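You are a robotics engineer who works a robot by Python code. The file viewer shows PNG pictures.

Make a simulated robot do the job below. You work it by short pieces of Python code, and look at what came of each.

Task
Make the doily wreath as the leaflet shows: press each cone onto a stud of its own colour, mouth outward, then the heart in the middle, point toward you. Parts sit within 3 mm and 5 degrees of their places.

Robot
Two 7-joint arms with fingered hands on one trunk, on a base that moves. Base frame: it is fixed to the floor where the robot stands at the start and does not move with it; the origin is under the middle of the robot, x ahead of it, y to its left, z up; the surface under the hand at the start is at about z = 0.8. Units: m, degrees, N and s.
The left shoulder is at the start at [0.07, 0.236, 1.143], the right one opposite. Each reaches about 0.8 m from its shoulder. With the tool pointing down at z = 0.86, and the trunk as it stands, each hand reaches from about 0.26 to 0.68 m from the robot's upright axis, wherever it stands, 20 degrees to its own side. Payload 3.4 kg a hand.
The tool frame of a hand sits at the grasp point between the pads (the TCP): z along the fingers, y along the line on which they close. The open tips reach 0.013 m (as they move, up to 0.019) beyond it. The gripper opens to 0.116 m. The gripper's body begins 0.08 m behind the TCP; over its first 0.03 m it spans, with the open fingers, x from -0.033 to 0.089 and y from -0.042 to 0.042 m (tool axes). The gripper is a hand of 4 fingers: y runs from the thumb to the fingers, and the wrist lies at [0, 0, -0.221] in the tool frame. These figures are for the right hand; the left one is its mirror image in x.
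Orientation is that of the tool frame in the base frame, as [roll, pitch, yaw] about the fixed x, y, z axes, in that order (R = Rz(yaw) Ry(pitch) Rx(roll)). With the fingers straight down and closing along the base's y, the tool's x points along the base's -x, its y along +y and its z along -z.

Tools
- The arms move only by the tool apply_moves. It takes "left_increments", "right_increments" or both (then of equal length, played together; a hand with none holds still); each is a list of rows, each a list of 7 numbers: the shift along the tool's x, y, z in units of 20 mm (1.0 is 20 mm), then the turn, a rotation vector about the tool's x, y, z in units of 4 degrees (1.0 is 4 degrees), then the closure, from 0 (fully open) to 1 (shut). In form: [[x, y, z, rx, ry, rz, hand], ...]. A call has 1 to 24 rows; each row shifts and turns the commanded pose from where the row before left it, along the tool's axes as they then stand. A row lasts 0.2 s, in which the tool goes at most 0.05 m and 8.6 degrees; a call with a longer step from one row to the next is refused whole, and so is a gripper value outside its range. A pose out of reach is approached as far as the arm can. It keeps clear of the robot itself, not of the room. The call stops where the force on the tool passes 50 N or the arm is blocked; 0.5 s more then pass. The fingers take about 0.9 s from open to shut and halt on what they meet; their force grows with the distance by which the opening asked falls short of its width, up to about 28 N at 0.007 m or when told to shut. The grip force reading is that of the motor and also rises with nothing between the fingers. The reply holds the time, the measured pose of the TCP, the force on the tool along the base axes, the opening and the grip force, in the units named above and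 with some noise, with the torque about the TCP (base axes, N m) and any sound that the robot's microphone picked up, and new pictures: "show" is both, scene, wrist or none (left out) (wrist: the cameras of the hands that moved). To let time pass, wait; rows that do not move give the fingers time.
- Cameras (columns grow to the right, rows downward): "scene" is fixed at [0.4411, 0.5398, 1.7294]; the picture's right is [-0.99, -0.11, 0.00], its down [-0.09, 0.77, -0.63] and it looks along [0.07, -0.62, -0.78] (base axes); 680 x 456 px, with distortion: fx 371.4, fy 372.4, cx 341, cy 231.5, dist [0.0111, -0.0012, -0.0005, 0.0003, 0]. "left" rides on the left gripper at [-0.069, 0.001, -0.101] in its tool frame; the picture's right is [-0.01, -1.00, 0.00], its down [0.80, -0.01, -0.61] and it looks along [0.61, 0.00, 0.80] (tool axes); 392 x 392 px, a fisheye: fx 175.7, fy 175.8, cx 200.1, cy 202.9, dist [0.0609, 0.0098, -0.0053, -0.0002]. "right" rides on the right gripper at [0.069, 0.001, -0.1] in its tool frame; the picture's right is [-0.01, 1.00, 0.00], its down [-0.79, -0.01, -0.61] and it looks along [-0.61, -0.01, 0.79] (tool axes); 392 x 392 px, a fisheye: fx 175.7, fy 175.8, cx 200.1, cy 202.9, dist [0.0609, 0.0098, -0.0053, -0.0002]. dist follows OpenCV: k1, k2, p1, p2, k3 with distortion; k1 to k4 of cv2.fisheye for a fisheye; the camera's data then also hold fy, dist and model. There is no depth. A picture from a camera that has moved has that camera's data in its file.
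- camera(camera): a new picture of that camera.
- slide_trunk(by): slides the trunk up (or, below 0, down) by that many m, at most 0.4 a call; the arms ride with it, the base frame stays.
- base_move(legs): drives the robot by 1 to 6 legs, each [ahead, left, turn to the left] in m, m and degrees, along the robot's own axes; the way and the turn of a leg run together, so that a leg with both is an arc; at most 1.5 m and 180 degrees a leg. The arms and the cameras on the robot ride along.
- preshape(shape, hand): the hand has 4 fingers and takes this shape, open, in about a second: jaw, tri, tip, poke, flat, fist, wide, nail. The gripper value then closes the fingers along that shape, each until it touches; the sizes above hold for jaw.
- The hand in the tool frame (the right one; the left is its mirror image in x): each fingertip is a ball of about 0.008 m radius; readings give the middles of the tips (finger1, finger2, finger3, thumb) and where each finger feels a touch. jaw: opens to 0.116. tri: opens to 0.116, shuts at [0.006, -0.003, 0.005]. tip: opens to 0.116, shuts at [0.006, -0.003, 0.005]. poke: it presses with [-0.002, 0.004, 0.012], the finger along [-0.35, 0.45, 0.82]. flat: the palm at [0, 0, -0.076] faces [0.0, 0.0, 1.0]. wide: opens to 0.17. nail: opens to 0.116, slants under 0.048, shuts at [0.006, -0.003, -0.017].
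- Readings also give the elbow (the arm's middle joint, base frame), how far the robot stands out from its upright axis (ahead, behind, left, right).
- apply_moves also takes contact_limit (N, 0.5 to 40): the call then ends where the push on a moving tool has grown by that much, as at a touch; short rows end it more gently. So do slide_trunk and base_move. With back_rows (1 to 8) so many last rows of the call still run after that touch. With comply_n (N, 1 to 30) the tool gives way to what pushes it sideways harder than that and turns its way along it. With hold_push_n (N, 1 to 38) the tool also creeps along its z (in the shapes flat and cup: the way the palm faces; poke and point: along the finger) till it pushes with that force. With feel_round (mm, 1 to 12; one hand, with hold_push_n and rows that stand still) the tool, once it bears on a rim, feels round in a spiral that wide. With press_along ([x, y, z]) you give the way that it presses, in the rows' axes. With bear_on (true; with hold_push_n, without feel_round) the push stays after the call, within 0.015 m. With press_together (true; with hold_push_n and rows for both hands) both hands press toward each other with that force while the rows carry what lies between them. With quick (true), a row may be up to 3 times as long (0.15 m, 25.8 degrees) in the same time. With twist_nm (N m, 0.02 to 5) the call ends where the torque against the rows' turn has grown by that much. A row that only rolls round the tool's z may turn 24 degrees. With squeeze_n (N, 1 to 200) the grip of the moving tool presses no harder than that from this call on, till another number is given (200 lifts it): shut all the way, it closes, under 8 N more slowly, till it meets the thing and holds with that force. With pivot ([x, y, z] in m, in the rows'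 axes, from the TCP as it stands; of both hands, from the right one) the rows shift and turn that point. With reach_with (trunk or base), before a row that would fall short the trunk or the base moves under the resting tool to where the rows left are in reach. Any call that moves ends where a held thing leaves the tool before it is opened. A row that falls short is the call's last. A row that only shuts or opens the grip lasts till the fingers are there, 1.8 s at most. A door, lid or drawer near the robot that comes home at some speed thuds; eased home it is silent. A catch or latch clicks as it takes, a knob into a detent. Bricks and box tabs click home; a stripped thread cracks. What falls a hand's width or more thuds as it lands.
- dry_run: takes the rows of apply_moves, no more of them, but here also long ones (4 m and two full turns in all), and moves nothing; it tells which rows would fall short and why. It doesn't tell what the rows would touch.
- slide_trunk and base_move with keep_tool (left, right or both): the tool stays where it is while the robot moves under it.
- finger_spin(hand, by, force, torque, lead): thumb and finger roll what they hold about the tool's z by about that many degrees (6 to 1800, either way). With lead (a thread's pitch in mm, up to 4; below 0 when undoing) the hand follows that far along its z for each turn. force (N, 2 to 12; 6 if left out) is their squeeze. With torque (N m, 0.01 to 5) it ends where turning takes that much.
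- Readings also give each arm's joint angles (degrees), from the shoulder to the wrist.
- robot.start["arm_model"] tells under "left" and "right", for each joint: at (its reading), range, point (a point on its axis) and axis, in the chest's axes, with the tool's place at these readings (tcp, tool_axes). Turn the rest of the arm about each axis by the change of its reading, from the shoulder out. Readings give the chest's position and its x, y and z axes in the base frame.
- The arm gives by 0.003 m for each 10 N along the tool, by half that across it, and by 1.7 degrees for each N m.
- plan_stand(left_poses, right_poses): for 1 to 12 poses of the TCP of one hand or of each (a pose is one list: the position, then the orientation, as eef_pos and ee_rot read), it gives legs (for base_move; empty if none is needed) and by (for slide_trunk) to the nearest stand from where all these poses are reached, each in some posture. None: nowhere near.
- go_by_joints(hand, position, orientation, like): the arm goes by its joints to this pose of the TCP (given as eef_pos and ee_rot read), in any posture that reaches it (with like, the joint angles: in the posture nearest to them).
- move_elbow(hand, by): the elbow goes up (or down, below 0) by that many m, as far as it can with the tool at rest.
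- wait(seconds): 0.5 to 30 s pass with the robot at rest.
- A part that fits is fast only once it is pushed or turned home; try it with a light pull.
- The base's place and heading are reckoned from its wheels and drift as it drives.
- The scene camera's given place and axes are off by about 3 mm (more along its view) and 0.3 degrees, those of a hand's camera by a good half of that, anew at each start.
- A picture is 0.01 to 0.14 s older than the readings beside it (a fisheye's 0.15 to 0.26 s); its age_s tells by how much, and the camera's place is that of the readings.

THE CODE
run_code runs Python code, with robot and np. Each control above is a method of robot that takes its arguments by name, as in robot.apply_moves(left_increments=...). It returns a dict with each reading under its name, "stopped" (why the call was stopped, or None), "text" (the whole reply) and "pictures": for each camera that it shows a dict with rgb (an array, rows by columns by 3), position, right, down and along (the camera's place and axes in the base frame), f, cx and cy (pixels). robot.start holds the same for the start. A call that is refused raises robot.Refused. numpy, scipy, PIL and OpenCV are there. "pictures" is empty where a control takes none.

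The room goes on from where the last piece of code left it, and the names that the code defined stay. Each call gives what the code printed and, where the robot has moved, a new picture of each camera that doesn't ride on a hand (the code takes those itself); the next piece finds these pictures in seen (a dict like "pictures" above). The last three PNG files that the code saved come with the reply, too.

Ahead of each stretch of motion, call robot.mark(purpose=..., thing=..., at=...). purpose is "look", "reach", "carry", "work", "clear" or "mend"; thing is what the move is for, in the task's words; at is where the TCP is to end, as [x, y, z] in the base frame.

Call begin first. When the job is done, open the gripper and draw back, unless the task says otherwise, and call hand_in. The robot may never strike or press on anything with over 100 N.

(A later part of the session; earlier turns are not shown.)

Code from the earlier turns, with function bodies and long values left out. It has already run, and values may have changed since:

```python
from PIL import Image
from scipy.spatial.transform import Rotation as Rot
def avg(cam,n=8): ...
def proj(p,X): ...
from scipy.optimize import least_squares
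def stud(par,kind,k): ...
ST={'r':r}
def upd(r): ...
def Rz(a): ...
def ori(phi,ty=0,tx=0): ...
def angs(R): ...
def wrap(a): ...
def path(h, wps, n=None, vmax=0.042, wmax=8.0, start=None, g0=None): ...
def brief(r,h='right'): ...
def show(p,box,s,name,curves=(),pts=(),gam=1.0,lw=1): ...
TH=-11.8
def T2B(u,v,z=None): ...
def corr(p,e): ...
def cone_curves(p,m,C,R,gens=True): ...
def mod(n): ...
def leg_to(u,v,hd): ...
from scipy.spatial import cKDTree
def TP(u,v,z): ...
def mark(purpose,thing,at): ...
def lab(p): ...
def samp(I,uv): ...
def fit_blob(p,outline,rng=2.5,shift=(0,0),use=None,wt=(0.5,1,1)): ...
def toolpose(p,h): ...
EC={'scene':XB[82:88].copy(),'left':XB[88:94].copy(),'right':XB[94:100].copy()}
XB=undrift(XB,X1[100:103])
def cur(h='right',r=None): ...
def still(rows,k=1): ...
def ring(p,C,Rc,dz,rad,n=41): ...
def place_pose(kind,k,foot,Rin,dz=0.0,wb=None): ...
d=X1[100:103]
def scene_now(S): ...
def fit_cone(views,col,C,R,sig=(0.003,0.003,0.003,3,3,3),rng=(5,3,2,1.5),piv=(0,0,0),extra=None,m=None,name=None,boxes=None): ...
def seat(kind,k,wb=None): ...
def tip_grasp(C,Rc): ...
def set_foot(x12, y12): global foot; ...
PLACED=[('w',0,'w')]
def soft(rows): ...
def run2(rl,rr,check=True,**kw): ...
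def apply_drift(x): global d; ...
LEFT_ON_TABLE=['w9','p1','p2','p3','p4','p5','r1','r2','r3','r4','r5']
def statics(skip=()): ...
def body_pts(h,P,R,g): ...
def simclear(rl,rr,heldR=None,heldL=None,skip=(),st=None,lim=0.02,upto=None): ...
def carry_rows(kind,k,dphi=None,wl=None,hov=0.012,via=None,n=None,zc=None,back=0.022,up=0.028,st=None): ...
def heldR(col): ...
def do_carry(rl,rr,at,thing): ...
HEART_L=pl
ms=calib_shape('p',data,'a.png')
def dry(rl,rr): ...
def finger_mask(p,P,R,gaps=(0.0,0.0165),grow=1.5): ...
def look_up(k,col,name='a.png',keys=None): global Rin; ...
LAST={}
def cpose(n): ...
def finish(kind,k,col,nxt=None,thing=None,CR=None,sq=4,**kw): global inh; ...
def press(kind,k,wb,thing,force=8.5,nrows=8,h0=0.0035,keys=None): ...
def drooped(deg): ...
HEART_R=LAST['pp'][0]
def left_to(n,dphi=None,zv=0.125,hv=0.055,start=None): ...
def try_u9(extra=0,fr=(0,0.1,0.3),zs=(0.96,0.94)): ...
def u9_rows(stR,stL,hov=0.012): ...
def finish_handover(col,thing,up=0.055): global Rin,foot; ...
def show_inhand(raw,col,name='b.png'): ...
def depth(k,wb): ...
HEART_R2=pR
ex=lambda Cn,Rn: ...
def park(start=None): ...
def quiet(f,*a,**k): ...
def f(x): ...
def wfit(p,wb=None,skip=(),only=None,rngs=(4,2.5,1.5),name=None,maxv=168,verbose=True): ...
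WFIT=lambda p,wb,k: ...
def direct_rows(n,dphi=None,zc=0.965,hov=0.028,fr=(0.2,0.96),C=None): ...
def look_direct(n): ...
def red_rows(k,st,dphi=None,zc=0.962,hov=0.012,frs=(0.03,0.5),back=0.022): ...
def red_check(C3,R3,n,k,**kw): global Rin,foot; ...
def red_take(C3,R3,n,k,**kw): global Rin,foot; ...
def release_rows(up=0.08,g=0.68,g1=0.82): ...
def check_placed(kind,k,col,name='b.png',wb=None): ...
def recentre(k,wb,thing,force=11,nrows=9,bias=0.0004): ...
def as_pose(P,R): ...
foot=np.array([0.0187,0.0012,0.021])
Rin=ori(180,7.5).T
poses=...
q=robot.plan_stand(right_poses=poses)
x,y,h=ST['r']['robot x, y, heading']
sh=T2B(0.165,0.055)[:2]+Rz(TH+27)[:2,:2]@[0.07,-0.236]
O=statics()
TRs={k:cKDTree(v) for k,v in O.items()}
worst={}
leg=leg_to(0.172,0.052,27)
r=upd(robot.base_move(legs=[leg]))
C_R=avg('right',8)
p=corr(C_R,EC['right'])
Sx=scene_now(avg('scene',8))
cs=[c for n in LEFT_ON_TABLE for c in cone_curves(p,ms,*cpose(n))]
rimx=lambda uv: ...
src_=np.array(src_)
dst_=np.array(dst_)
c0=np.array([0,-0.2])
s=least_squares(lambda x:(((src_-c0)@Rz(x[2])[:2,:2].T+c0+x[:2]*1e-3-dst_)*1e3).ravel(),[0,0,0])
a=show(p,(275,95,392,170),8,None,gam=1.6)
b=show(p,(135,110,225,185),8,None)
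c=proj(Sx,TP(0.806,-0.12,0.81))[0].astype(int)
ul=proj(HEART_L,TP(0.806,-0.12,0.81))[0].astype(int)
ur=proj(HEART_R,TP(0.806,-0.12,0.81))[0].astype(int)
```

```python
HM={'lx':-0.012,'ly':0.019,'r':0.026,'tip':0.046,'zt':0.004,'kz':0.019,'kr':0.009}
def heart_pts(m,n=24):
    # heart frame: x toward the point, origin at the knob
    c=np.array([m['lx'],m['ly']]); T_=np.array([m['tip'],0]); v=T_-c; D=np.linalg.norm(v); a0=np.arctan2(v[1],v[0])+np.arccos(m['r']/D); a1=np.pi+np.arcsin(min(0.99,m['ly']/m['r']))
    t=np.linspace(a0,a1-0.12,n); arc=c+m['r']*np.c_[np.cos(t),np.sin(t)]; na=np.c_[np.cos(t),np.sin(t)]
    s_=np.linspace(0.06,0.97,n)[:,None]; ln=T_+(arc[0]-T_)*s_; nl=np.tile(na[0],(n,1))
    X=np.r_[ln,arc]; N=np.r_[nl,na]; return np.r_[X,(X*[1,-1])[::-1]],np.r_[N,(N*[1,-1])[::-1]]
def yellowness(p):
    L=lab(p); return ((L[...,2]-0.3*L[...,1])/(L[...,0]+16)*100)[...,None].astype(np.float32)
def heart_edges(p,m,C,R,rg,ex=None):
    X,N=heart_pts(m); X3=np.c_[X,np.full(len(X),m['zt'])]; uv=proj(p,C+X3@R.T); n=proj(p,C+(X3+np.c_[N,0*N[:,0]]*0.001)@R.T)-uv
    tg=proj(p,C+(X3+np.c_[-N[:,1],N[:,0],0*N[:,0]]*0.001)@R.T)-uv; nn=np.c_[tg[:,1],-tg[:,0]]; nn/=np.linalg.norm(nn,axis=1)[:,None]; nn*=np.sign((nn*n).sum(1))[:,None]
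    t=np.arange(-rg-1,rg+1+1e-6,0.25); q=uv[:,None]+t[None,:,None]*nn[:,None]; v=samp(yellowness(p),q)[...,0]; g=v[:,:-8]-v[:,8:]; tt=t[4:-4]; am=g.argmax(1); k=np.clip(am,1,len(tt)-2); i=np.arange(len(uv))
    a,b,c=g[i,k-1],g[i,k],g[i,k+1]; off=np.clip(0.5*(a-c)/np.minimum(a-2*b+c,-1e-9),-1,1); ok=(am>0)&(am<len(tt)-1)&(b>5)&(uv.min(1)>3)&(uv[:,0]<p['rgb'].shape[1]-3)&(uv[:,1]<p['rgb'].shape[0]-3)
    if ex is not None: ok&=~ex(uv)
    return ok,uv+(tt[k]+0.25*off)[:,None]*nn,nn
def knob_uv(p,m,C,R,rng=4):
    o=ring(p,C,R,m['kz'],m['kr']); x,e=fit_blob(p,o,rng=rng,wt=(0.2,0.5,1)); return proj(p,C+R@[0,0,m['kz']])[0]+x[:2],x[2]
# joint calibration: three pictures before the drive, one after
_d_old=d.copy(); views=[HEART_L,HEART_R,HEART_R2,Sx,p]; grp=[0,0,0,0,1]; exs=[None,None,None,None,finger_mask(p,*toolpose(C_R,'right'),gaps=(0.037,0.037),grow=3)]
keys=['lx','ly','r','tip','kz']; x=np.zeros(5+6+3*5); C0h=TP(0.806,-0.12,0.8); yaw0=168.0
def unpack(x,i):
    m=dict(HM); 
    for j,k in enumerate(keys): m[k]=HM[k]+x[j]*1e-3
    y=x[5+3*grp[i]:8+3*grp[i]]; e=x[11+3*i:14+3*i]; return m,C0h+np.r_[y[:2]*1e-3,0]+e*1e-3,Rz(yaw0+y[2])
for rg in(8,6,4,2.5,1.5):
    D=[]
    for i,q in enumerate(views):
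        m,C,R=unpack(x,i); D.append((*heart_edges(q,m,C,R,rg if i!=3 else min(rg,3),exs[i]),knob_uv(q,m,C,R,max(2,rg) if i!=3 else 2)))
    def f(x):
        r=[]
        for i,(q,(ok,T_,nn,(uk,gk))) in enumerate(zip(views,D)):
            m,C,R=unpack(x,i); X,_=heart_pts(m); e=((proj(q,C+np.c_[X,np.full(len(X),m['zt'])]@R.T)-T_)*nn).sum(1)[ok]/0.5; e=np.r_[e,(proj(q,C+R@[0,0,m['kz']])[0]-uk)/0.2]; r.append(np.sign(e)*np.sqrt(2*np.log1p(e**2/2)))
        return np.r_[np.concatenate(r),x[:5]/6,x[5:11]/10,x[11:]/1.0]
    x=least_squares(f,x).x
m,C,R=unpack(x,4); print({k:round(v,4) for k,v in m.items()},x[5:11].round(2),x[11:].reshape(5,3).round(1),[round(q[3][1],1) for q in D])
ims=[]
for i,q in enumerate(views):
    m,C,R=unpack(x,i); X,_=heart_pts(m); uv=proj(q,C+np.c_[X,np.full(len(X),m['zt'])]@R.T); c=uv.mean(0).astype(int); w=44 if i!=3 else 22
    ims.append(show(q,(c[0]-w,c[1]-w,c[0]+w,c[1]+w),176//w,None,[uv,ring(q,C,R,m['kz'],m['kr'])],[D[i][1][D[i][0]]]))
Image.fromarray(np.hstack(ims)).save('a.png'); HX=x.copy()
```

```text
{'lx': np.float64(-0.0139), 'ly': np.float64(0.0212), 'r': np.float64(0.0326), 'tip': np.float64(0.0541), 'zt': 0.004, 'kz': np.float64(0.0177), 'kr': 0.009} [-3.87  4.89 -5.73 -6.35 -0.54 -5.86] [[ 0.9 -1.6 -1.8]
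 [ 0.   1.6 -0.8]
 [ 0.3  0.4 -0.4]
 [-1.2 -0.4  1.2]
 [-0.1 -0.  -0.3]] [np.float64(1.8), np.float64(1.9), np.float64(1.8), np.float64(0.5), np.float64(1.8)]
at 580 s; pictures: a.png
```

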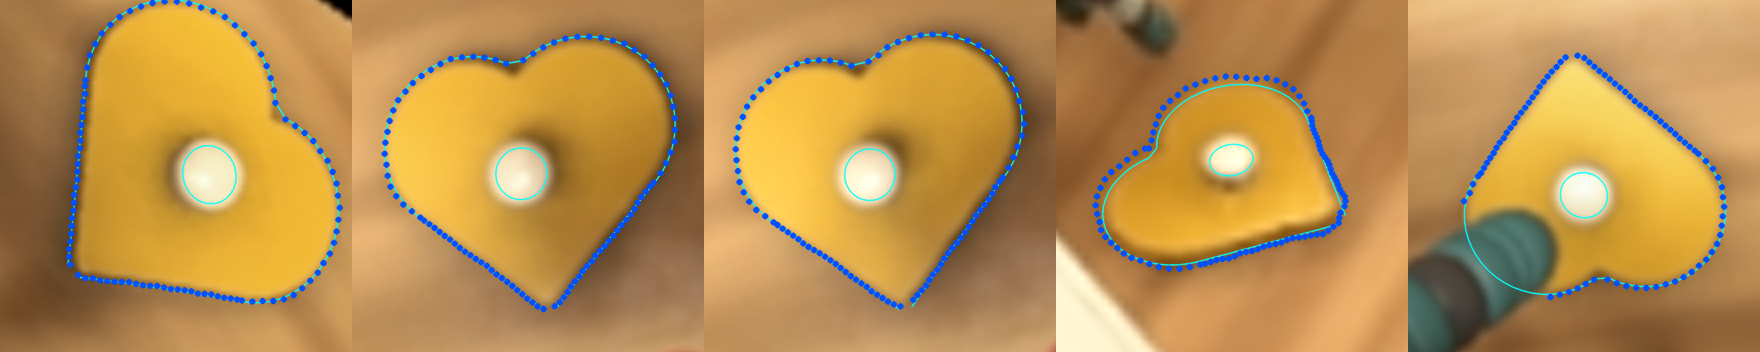

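```python
m,Ch,Rh=unpack(HX,4); HM=dict(m); HM['kr']=0.0105; HEART=[np.r_[Ch[:2],0.8],Rh]
apply_drift([-3,-3,-0.2]); print(XB[74:82].round(4))
def direct_rows(n,dphi=None,zc=0.965,hov=0.028,f1=0.3,fr=0.35):
    Pt,Rt=tip_grasp(*cpose(n)); P,R=cur('right'); a0=angs(R); a1=angs(Rt)
    dR=wrap(a1[0]-a0[0]) if dphi is None else wrap(a1[0]-a0[0]-dphi)+dphi
    dv=P-Pt; dv[2]=0; L=np.linalg.norm(dv); dv/=L
    q1=P-dv*f1*L; q1[2]=zc; q2=Pt+dv*0.04; q2[2]=0.905
    W=[(q1,[a0[0]+fr*dR,a0[1],0],0.68,fr*dR),(q2,[a1[0]-0.04*dR,a1[1],0],0.68,(0.96-fr)*dR),(Pt+[0,0,hov],a1,0.68,0.04*dR)]
    print('dR',round(dR)); return soft(path('right',W,start=(P,R))[0]),Pt
rr,Pt=direct_rows('r3',zc=0.955); b=simclear(None,rr,lim=0.04)
if dry(None,rr) and min(v[0] for v in b.values())>0.008:
    mark('reach','red cone',Pt); r=run2(None,still(rr,2)); print(r['right_joint angles'])
    C3,R3=look_direct('r3'); print(red_check(C3,R3,'r3',2))
```

```text
[  0.5026  -0.6222 168.1422   0.0827   0.8078   0.0425   0.8611   0.8805]
dR 10
rows 11 clearances mm: {'right/r3': (18, 10.7)}
every row is in reach
[75.3, 44.5, -88.1, 112.0, 85.0, -85.8, 3.6]
fit mm [ 1.3 -2.1  0. ] deg [-0.1 -0.1 -0.5] grow [-0.3] sd [0.6 0.3 0.5] [0.3 0.2 0.2] n [87]
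button shift px [-0.1 -0.7  0.5] e 0.13 mm [-0.6 -0.1 -0.1]
vs map [ 0.7 -2.1 -0. ]
rows 24 clearances mm: {'rightcone/u3': (12, 23.7), 'rightcone/u1': (12, 23.7), 'rightcone/drum': (13, 23.7), 'right/u1': (14, 23.7), 'right/u3': (14, 23.7)}
every row is in reach
True
at 583 s; pictures: scene, a.png, c.png
```

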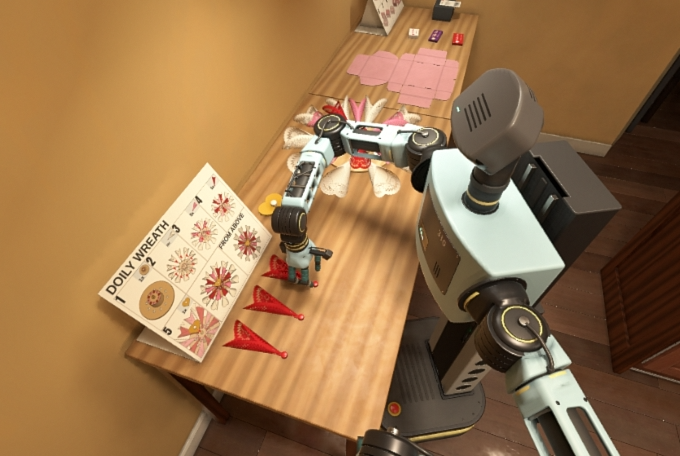

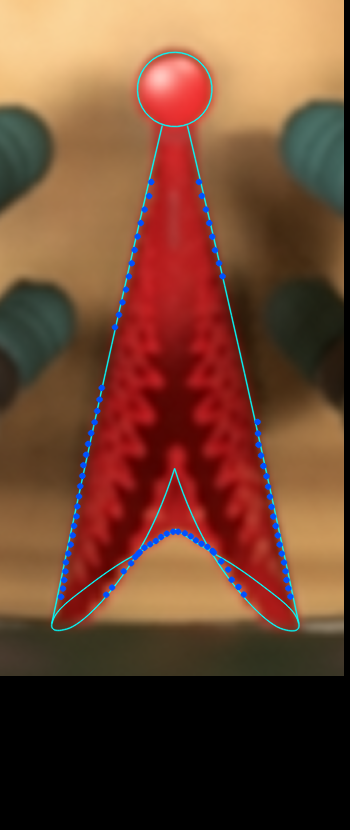

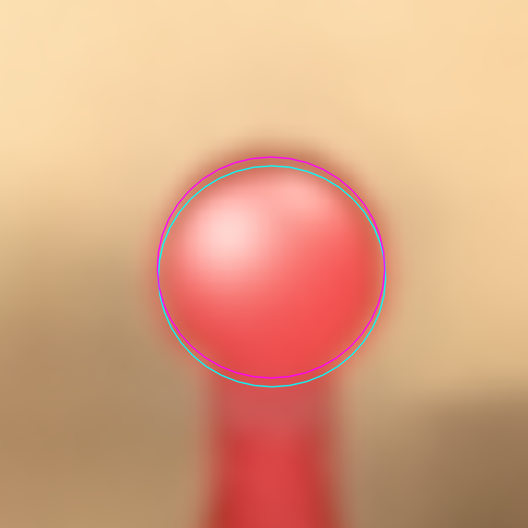

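```python
C3=C3+R3@[0.001,0,0]
wb=red_take(C3,R3,'r3',2,hov=0.018)
```

```text
residual [-0.2 -0.9  3. ]
off [ 0.3 -0.4  0.6] gf 7.9 tips [[0.0194, 0.0056, 0.0019], [-0.0194, 0.0154, 0.0044], [-0.0199, -0.0185, 0.0037], [0.0179, -0.0066, 0.0016]] touch [None, [-0.0198, 0.009, 0.0038], [-0.0204, -0.0121, 0.0037], None] q7 2.7 F [0.3, 0.4, 0.0]
in hand [-179.9    7.6   -0.2] [0.0186 0.0015 0.0207]
t 593.9 qR [87.7, 120.8, -95.1, 61.5, 102.0, -85.9, -15.6] qL [90.6, 99.4, -74.5, 127.0, -80.3, 102.8, 105.9]
[None, [-0.0202, 0.0102, 0.0044], [-0.0207, -0.012, 0.0038], None] [[0.0194, 0.0056, 0.0019], [-0.0192, 0.0154, 0.0047], [-0.0187, -0.0168, 0.0031], [0.0179, -0.0066, 0.0016]]
wfit [ 0.06 -2.56  0.22 -0.2  -0.56 -0.36] n 252 rms 0.9
fit mm [0.  0.1 0. ] deg [ 0.  -0.   0.4] grow [-1.1] sd [0.2 0.3 0.2] [0.1 0.1 0.2] n [32]
foot-stud mm [-0.8  2.3 18.7] angle err (yaw,pitch,roll) [0.1 0.2 0.3] dyaw seen 0.41
foot arc now at 249.0 138.0
at 594 s; pictures: scene, a.png, b.png, c.png
```

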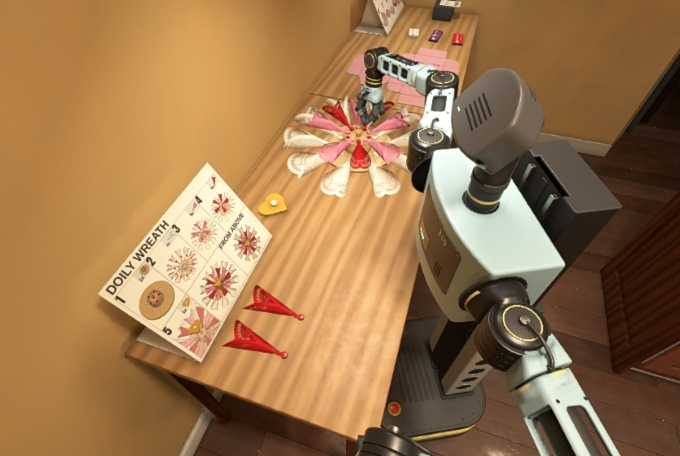

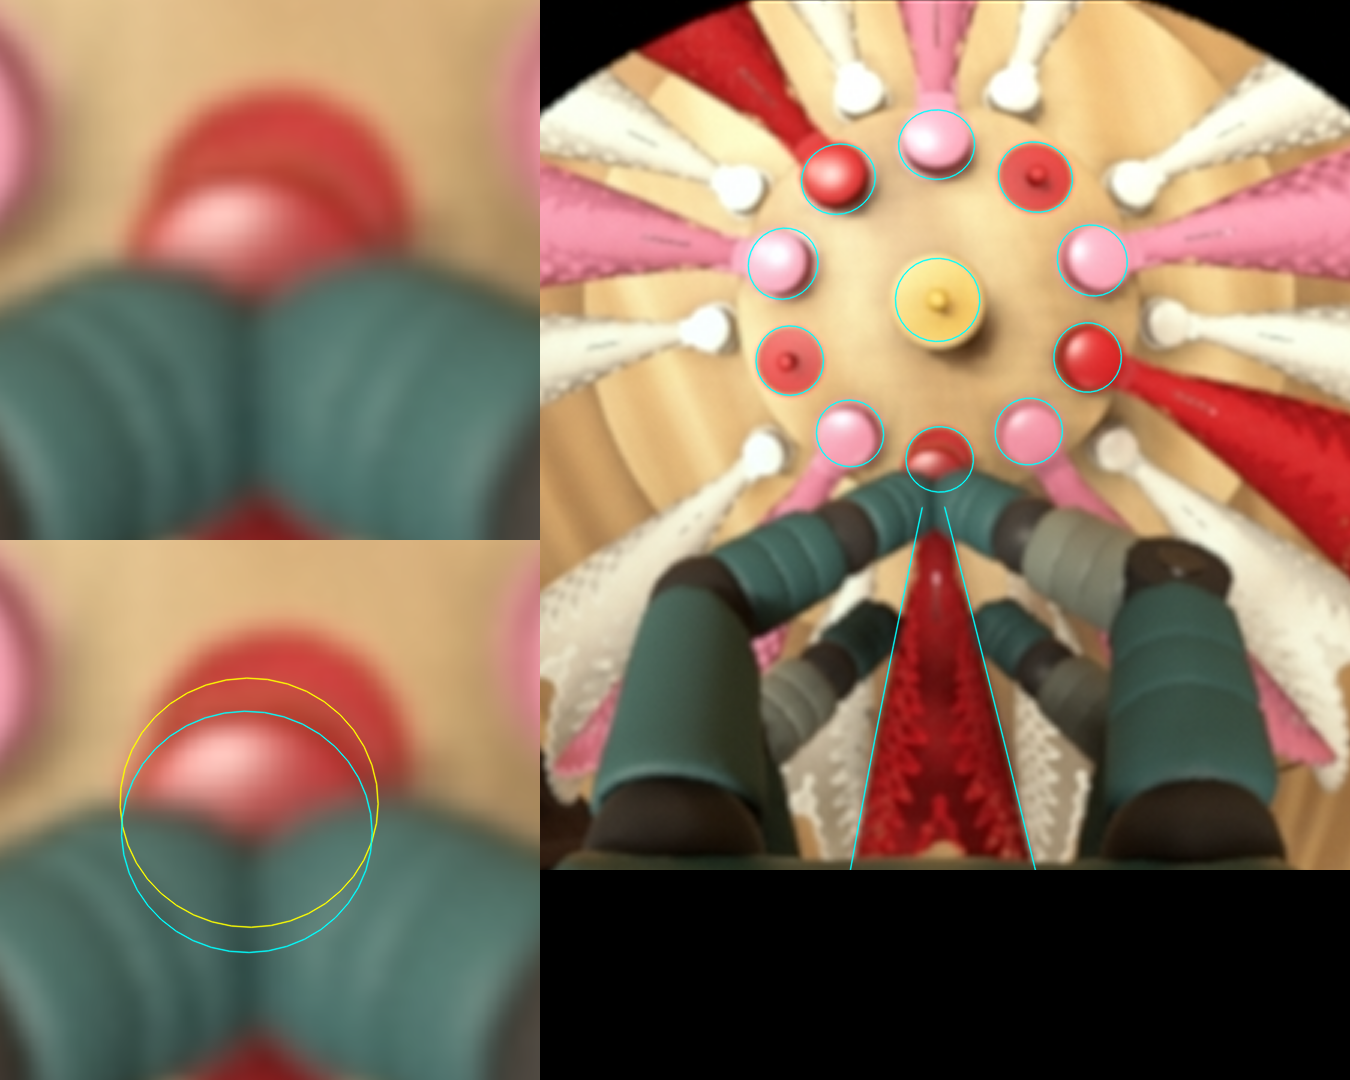

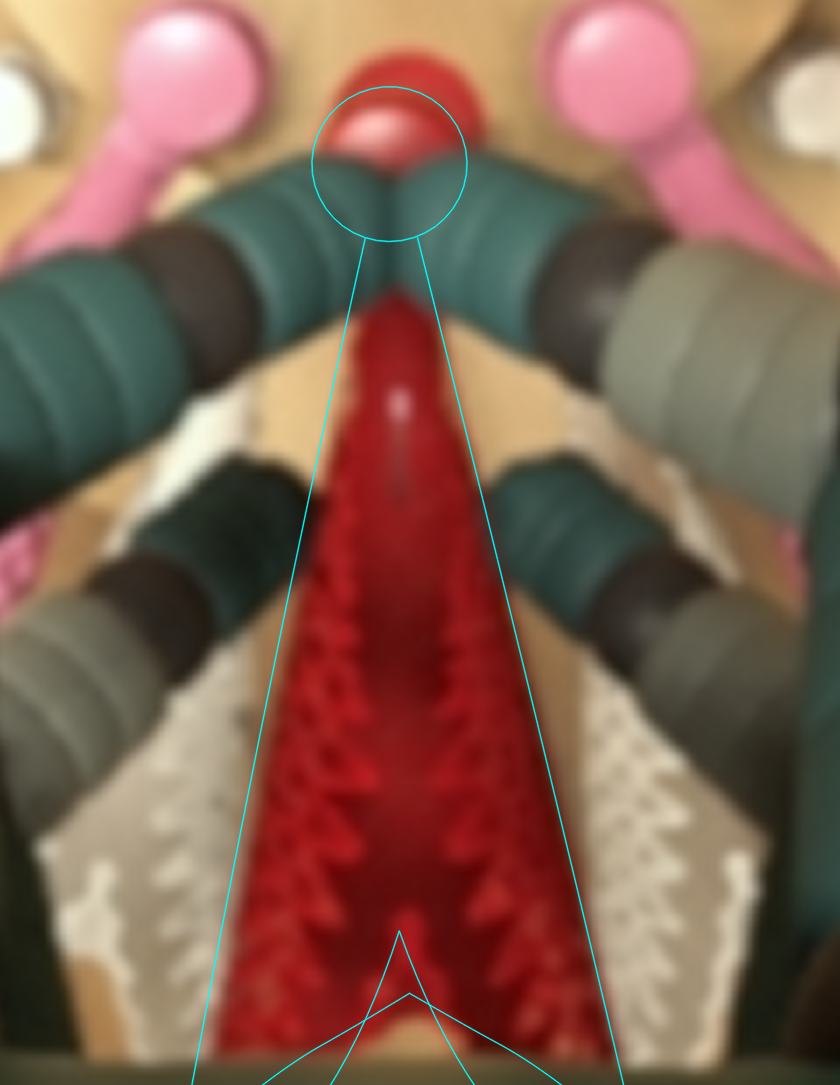

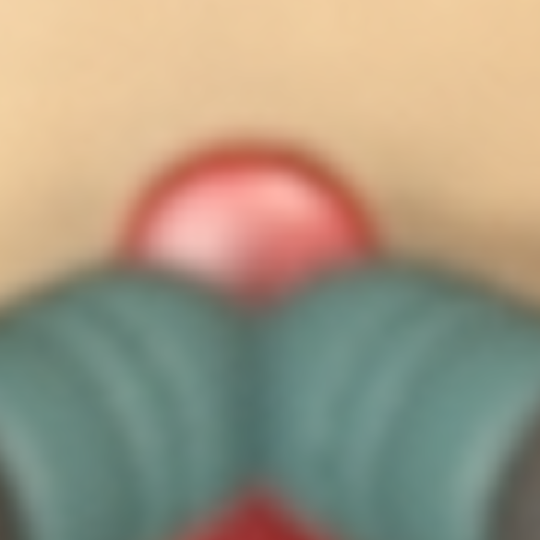

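```python
set_foot(258,150); Rin=Rin@Rz(0.3)
ok,wb=press('u',2,wb,'red cone',force=11,nrows=10,h0=0.006); print(ok); brief(ST['r'])
XB[74:77]=0.5*(XB[74:77]+wb[:3]); XB[75]=wb[1]*0.8+XB[75]*0.2
if ok: finish('u',2,'r',None,'red cone',up=0.088)
else: wb=depth(2,wb)
```

```text
foot [ 0.0179 -0.0001  0.021 ]
wfit [-0.35 -1.31 -2.04 -0.01 -0.55 -0.39] n 240 rms 0.87
before press: stud-foot [-0.7 -1.6 -7.8] F [0.4, 0.5, -0.5]
** heard: snap
['right_contact_force: [0.2, -2.3, 10.6]', 'right_mean force: [0.7, -1.56, 7.77]', 'right_touch: [-, [-0.0197, 0.0115, 0.0043], [-0.0198, -0.0108, 0.0033], [0.0161, -0.0041, 0.0076]]', 'heard: snap']
True
t 597.1 stopped None pos [0.4697, -0.6793, 0.8796] ang [59.7  7.6 -0.1] F [0.2, -2.3, 10.6] T [0.13, -0.03, 0.05] gap 0.0127 gf 8.0
   tips [[0.0192, 0.0069, 0.0014], [-0.0188, 0.0167, 0.0037], [-0.0187, -0.0168, 0.0031], [0.0182, -0.0063, 0.001]] q [89.3, 119.2, -99.6, 59.2, 103.0, -83.5, -16.5] base [0.1802, 0.0083, 14.7]
   >> right_mean force: [0.7, -1.56, 7.77]
   >> right_touch: [-, [-0.0197, 0.0115, 0.0043], [-0.0198, -0.0108, 0.0033], [0.0161, -0.0041, 0.0076]]
   >> right joints allow a turn about the tool's z of: [190.0, -150.0]
   >> heard: snap
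t 599.2 elbows [0.2553, -0.4683, 1.1672] [0.1012, 0.521, 1.1495] q7 -11.3 105.9
wfit [-0.8  -0.09  3.07 -0.06 -0.58  0.02] n 272 rms 0.72
fit mm [2.4 0.  0.1] deg [-0.5 -0.5 -0.2] grow [-0.3] sd [0.6 0.3 0.3] [0.5 0.4 0.2] n [154]
at 599 s; pictures: scene, b.png
```

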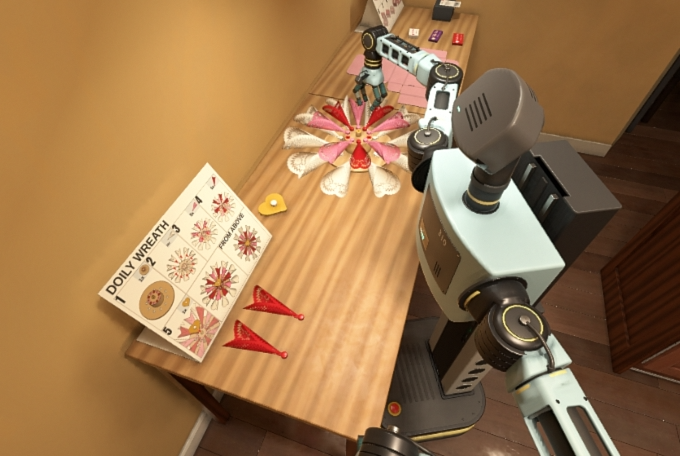

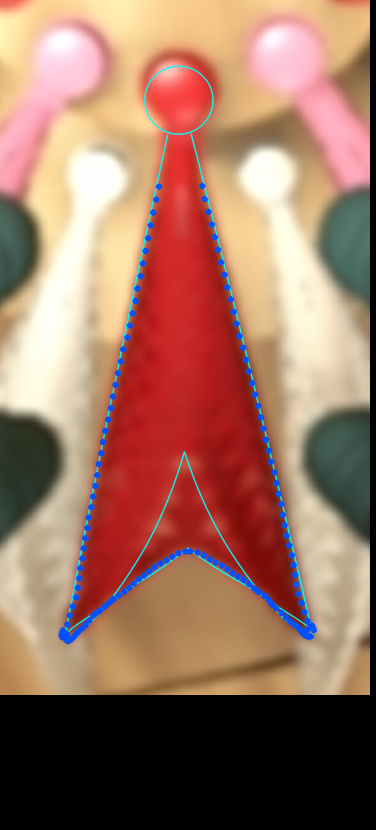

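```python
rr,Pt=direct_rows('r4',zc=0.968,f1=0.4,fr=0.4); b=simclear(None,rr,lim=0.04)
if dry(None,rr) and min(v[0] for v in b.values())>0.008:
    mark('reach','red cone',Pt); r=run2(None,still(rr,2)); print(r['right_joint angles'])
    C3,R3=look_direct('r4'); print(red_check(C3,R3,'r4',0,dphi=-180,frs=(0.03,0.42)))
```

```text
dR 109
rows 24 clearances mm: {'right/r4': (18, 23.7)}
every row is in reach
[74.6, 21.7, -85.4, 89.9, 83.7, -88.2, 4.2]
fit mm [ 2.4 -1.   0. ] deg [-0.1 -0.1 -0.4] grow [-0.2] sd [0.7 0.3 0.5] [0.3 0.3 0.2] n [77]
button shift px [ 0.2 -1.7  0.6] e 0.17 mm [-1.4  0.2 -0.3]
vs map [ 0.9 -0.8 -0. ]
rows 30 clearances mm: {'rightcone/u9': (12, 29.7), 'rightcone/u1': (12, 29.7), 'rightcone/drum': (13, 29.7), 'right/u9': (14, 29.7), 'right/u1': (14, 29.7)}
every row is in reach
True
at 607 s; pictures: scene, a.png, c.png
```

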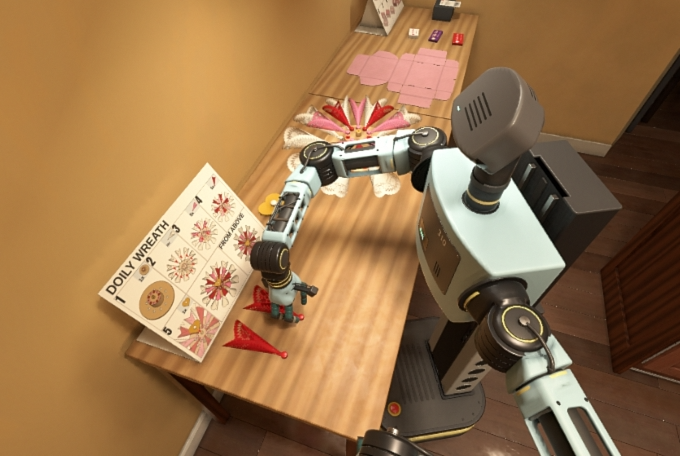

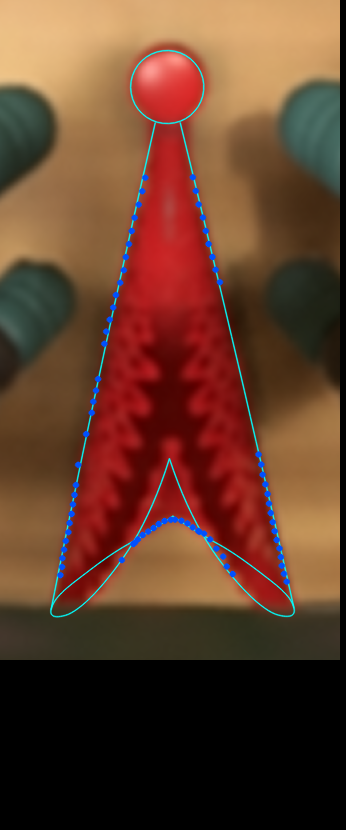

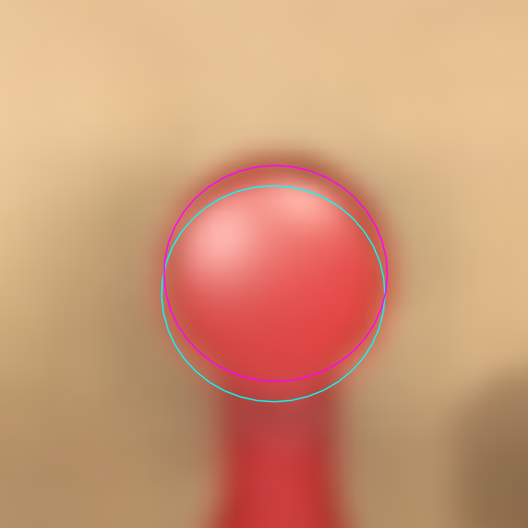

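```python
C3=C3+R3@[0.001,0,0]
wb=red_take(C3,R3,'r4',0,dphi=-180,frs=(0.03,0.42),hov=0.014)
```

```text
residual [-0.4 -0.6  0.9]
off [-1.2 -0.6 -0.4] gf 7.5 tips [[0.0195, 0.0065, 0.0022], [-0.0194, 0.017, 0.0047], [-0.0197, -0.0159, 0.0054], [0.0185, -0.0049, 0.0023]] touch [None, [-0.0196, 0.0125, 0.0038], [-0.0196, -0.0109, 0.0042], None] q7 2.2 F [0.7, -0.4, -0.1]
in hand [-179.6    7.6    0.1] [0.0202 0.002  0.0216]
right hand would fall short: row 8 (row 8: joint 4 at its end (1 is at the shoulder); short by 0.055 m and 14.0 degrees; another posture of the arm reaches the last pose; with reach_with the robot looks for a place from which the rows are in reach)
Traceback (most recent call last):
  File "code142", line 15, in red_take
    rr,at=red_rows(k,(P,R),**kw); r=do_carry(None,rr,at,'red cone'); print(r['right_touch'],r['right_fingertips'])
                                    ~~~~~~~~^^^^^^^^^^^^^^^^^^^^^^^
  File "code82", line 65, in do_carry
    mark('carry',thing,at); r=run2(still(rl,2) if rl else None,still(rr,2)); print('t',r['time'],'qR',r['right_joint angles'],'qL',r['left_joint angles']); return r
                              ~~~~^^^^^^^^^^^^^^^^^^^^^^^^^^^^^^^^^^^^^^^^^
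  File "code68", line 6, in run2
    return _run3(rl,rr,check=check,**kw)
  File "code62", line 13, in run2
    print('\n'.join(l for l in t.split('\n') if 'fingertips at' not in l)); raise RuntimeError('not in reach')
                                                                            ^^^^^^^^^^^^^^^^^^^^^^^^^^^^^^^^^^
RuntimeError: not in reach
at 610 s; pictures: scene
```

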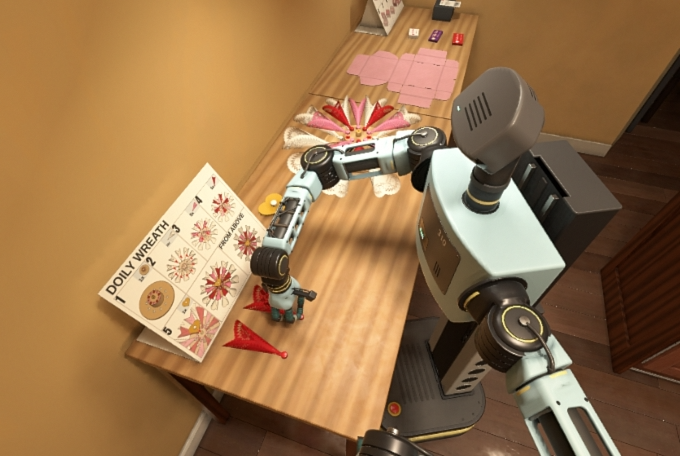

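```python
import inspect
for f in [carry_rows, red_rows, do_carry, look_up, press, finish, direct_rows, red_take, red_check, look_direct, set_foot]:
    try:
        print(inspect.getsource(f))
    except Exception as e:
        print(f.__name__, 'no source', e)
print(cur('right'))
```

```text
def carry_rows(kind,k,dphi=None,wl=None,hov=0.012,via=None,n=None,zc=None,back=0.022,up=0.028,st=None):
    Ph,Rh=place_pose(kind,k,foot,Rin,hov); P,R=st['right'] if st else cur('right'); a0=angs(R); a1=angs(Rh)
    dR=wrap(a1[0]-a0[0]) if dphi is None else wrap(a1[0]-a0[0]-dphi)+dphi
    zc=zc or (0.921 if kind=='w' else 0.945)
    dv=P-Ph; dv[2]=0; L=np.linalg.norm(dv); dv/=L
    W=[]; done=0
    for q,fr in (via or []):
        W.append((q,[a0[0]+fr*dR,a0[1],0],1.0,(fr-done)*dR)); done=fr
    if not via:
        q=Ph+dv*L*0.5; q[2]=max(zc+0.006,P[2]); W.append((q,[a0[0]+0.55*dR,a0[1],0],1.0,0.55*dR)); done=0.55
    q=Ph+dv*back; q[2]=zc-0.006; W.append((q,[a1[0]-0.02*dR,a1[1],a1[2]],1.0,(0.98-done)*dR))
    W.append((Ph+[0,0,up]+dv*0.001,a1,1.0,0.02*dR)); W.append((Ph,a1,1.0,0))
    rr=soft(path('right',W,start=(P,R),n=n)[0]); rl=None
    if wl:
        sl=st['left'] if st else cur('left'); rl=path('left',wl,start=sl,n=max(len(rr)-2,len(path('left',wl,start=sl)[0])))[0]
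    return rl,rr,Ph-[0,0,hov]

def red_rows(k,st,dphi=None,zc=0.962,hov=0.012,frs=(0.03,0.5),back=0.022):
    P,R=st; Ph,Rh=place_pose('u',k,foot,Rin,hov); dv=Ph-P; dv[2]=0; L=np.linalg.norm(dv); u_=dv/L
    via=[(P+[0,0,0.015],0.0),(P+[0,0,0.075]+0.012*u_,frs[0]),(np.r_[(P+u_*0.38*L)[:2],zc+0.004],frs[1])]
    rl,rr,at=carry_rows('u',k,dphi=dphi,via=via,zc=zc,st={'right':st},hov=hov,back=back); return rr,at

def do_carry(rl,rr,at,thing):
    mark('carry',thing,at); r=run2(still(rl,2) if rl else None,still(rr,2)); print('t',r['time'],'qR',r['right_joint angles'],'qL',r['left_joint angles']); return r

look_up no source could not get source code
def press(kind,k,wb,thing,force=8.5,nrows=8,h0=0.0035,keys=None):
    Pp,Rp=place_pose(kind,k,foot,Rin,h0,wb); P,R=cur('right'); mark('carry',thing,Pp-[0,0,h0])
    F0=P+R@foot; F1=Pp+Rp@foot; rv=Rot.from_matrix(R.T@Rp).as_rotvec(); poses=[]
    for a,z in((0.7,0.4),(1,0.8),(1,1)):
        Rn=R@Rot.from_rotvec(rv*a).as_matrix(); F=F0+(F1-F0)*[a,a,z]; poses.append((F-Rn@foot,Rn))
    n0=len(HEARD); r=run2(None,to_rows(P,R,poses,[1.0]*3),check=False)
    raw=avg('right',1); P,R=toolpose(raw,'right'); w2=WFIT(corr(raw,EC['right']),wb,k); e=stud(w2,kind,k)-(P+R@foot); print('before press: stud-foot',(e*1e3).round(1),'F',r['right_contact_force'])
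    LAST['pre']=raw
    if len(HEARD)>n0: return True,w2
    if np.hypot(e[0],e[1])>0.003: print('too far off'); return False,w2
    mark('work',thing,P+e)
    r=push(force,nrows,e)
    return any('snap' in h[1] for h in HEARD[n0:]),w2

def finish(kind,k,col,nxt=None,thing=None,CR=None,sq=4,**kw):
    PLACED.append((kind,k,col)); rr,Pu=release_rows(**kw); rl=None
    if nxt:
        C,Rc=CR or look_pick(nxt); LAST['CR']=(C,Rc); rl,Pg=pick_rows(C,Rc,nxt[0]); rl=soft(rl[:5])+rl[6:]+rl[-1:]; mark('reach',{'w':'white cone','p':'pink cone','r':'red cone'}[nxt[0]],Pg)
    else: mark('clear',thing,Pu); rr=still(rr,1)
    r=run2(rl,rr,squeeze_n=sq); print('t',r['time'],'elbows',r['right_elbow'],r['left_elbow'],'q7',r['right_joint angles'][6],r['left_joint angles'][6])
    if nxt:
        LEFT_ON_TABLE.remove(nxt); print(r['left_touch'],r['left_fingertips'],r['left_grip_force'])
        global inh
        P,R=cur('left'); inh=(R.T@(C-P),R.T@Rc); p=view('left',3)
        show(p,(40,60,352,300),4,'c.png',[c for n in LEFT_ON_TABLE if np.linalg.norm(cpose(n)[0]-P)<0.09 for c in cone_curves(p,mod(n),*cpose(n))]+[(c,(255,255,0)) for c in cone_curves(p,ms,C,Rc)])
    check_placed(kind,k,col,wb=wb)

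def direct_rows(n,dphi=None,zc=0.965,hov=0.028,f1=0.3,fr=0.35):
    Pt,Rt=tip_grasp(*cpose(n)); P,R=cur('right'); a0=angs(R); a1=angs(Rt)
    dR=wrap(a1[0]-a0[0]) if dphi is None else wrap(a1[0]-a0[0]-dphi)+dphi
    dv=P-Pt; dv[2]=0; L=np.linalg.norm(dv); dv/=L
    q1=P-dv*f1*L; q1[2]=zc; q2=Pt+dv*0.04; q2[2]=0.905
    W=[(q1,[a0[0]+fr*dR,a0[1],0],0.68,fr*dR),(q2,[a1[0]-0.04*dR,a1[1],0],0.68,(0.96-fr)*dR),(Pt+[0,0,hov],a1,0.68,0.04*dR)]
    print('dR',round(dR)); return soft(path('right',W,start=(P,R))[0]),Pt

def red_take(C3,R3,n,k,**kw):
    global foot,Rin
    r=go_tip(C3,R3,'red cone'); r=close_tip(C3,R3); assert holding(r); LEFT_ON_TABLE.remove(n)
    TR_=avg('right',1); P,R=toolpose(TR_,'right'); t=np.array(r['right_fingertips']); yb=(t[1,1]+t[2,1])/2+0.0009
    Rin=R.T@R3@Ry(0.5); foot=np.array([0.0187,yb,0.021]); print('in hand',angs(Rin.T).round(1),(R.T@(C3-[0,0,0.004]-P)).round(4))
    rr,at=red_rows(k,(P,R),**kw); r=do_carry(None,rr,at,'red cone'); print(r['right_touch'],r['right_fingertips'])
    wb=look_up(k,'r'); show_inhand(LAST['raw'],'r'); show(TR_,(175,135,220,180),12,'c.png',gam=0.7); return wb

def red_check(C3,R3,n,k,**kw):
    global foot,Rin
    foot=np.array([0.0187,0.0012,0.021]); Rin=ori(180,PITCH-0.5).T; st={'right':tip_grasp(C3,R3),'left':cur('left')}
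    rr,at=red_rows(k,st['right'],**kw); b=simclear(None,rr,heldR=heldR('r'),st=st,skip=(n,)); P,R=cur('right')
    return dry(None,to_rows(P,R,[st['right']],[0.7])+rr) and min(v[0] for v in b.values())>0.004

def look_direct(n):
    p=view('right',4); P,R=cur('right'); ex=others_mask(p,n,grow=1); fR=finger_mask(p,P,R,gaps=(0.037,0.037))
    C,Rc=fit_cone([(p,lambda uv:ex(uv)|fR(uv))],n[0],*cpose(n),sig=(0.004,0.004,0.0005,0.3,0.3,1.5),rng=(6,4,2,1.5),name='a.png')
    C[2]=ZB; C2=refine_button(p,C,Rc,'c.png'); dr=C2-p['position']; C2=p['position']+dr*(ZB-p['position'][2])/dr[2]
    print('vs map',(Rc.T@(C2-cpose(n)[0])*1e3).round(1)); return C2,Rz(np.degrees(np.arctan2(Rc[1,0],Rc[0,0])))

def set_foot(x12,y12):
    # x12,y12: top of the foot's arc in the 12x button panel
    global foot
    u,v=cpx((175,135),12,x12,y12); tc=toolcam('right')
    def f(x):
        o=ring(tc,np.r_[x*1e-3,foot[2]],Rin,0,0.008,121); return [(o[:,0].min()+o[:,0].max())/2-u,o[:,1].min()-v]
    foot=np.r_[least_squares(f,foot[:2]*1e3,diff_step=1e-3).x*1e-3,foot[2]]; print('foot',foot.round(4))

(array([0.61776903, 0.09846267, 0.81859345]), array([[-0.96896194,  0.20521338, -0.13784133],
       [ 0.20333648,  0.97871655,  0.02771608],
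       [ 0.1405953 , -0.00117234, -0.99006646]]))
at 610 s; pictures: none, as the robot has not moved
```

```python
P,R=cur('right')
print(angs(R), foot, Rin.round(3))
Ph,Rh=place_pose('u',0,foot,Rin,0.014); print(Ph, angs(Rh))
def red_rows_bow(k,st,mid,dphi=None,zc=0.962,hov=0.014,frs=(0.03,0.45),back=0.022):
    P,R=st; q=TP(mid[0],mid[1],zc+0.004); dv=q-P; dv[2]=0; u_=dv/np.linalg.norm(dv)
    via=[(P+[0,0,0.015],0.0),(P+[0,0,0.075]+0.012*u_,frs[0]),(q,frs[1])]
    rl,rr,at=carry_rows('u',k,dphi=dphi,via=via,zc=zc,st={'right':st},hov=hov,back=back); return rr,at
for mid in [(0.63,-0.1),(0.66,-0.1),(0.68,-0.1)]:
    for fr in (0.45,):
        rr,at=red_rows_bow(0,(P,R),mid,dphi=-180,frs=(0.03,fr))
        print(mid,fr,len(rr))
        b=simclear(None,rr,heldR=heldR('r'))
        print(dry(None,rr))
```

```text
[168.14846278   8.08229506   0.06784418] [0.0187  0.00145 0.021  ] [[-0.991 -0.007  0.132]
 [-0.007  1.    -0.001]
 [-0.132 -0.002 -0.991]]
[ 0.44031629 -0.61123031  0.89341796] [-11.58124388   7.58230628   0.07122538]
(0.63, -0.1) 0.45 30
rows 30 clearances mm: {'rightcone/u9': (13, 29.7), 'rightcone/u1': (13, 29.7), 'rightcone/drum': (15, 29.7), 'right/u9': (16, 29.7), 'right/u1': (16, 29.7)}
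every row is in reach
True
(0.66, -0.1) 0.45 30
rows 30 clearances mm: {'rightcone/u1': (13, 29.7), 'rightcone/u9': (13, 29.7), 'rightcone/drum': (15, 29.7), 'right/u9': (16, 29.7), 'right/u1': (16, 29.7)}
every row is in reach
True
(0.68, -0.1) 0.45 30
rows 30 clearances mm: {'rightcone/u1': (13, 29.7), 'rightcone/u9': (13, 29.7), 'rightcone/drum': (15, 29.7), 'right/u9': (16, 29.7), 'right/u1': (16, 29.7)}
every row is in reach
True
at 610 s; pictures: scene
```

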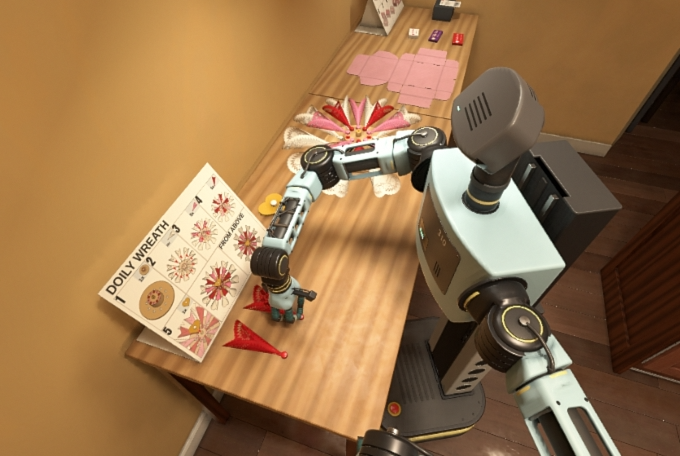

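```python
rr,at=red_rows_bow(0,cur('right'),(0.63,-0.1),dphi=-180,frs=(0.03,0.45))
r=do_carry(None,rr,at,'red cone'); print(r['stopped'],r['right_touch'],r['right_fingertips'],r['right_grip_force'])
wb=look_up(0,'r'); show_inhand(LAST['raw'],'r')
```

```text
t 617.9 qR [84.5, 142.3, -95.6, 97.9, 95.9, -73.3, 70.7] qL [90.4, 99.4, -74.2, 126.9, -80.2, 102.8, 105.9]
None [None, [-0.02, 0.0116, 0.0033], [-0.0197, -0.0115, 0.0038], None] [[0.0195, 0.0065, 0.0022], [-0.0194, 0.017, 0.0047], [-0.0197, -0.0159, 0.0054], [0.0185, -0.0049, 0.0023]] 8.1
wfit [-0.67  0.61 -0.97 -0.05 -0.52 -0.32] n 242 rms 0.94
fit mm [0.  0.2 0. ] deg [ 0. -0.  0.] grow [-0.8] sd [0.2 0.3 0.2] [0.1 0.1 0.2] n [42]
foot-stud mm [-0.8 -0.1 13.2] angle err (yaw,pitch,roll) [ 0.2  0.2 -0.1] dyaw seen 0.02
foot arc now at 283.0 138.0
at 618 s; pictures: scene, a.png, b.png
```

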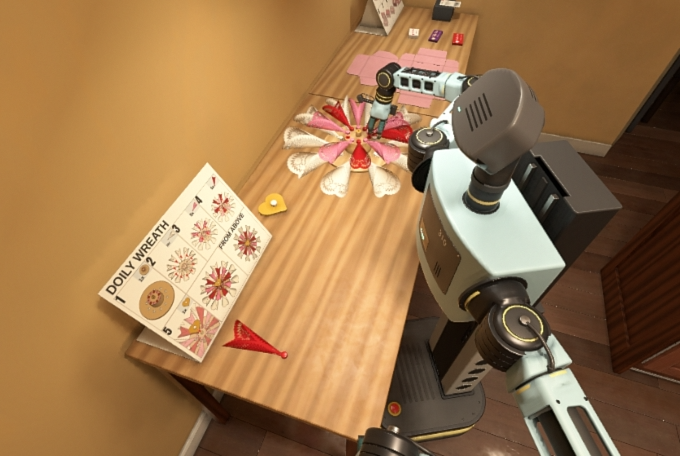

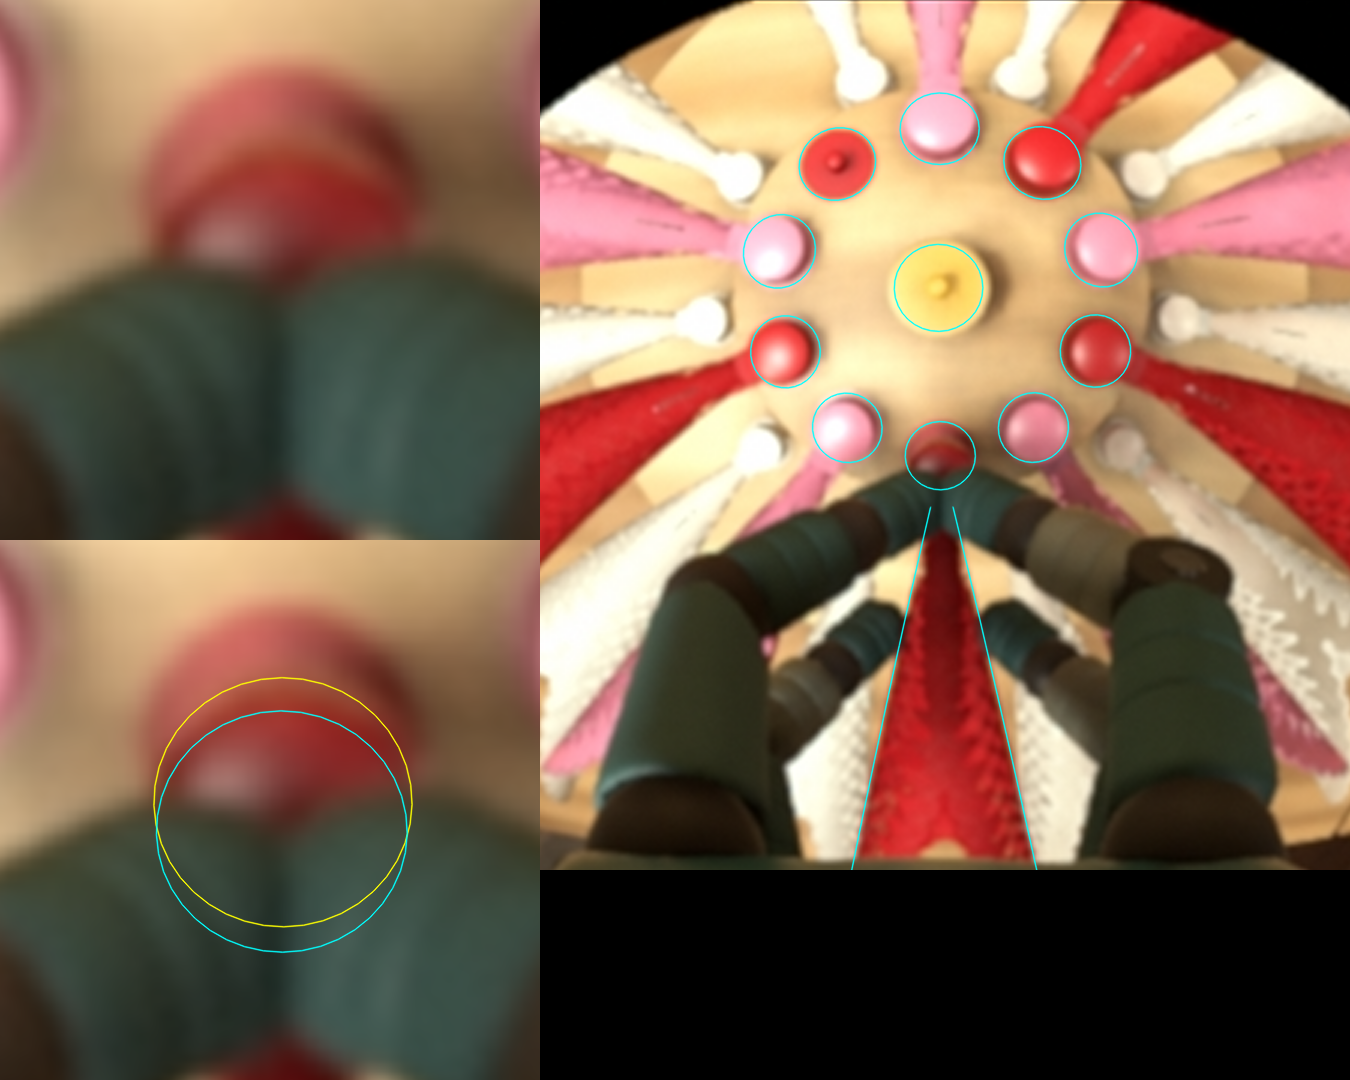

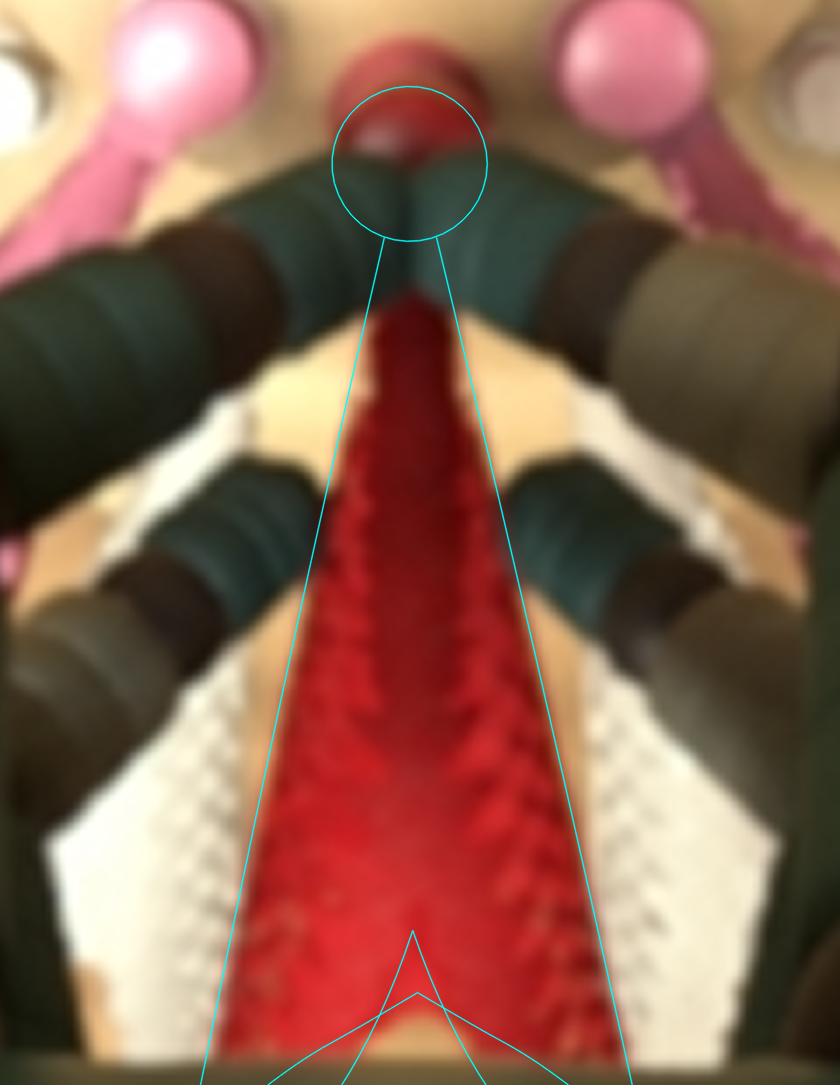

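```python
from PIL import Image
import cv2
im=LAST['raw']['rgb'][135:180,175:220].astype(float)
big=cv2.resize(im,None,fx=12,fy=12,interpolation=cv2.INTER_CUBIC)
a=np.clip((big-30)*1.5,0,255)
g=np.clip((big[...,1]-20)*3,0,255); g=np.stack([g]*3,-1)
ch=np.clip((big[...,1]-big[...,2]+10)*6,0,255); ch=np.stack([ch]*3,-1)
Image.fromarray(np.hstack([a,g,ch]).astype(np.uint8)).save('c.png')
print(im[2:22,22:26].mean(1).round())
```

```text
[[225. 180. 127.]
 [223. 174. 124.]
 [218. 158. 115.]
 [203. 127.  97.]
 [186.  97.  80.]
 [180.  84.  75.]
 [175.  81.  74.]
 [171.  82.  72.]
 [167.  83.  68.]
 [161.  78.  59.]
 [154.  67.  47.]
 [151.  53.  37.]
 [152.  45.  36.]
 [152.  45.  40.]
 [145.  45.  42.]
 [137.  47.  45.]
 [130.  50.  48.]
 [121.  51.  48.]
 [109.  47.  44.]
 [ 95.  42.  37.]]
at 618 s; pictures: c.png
```

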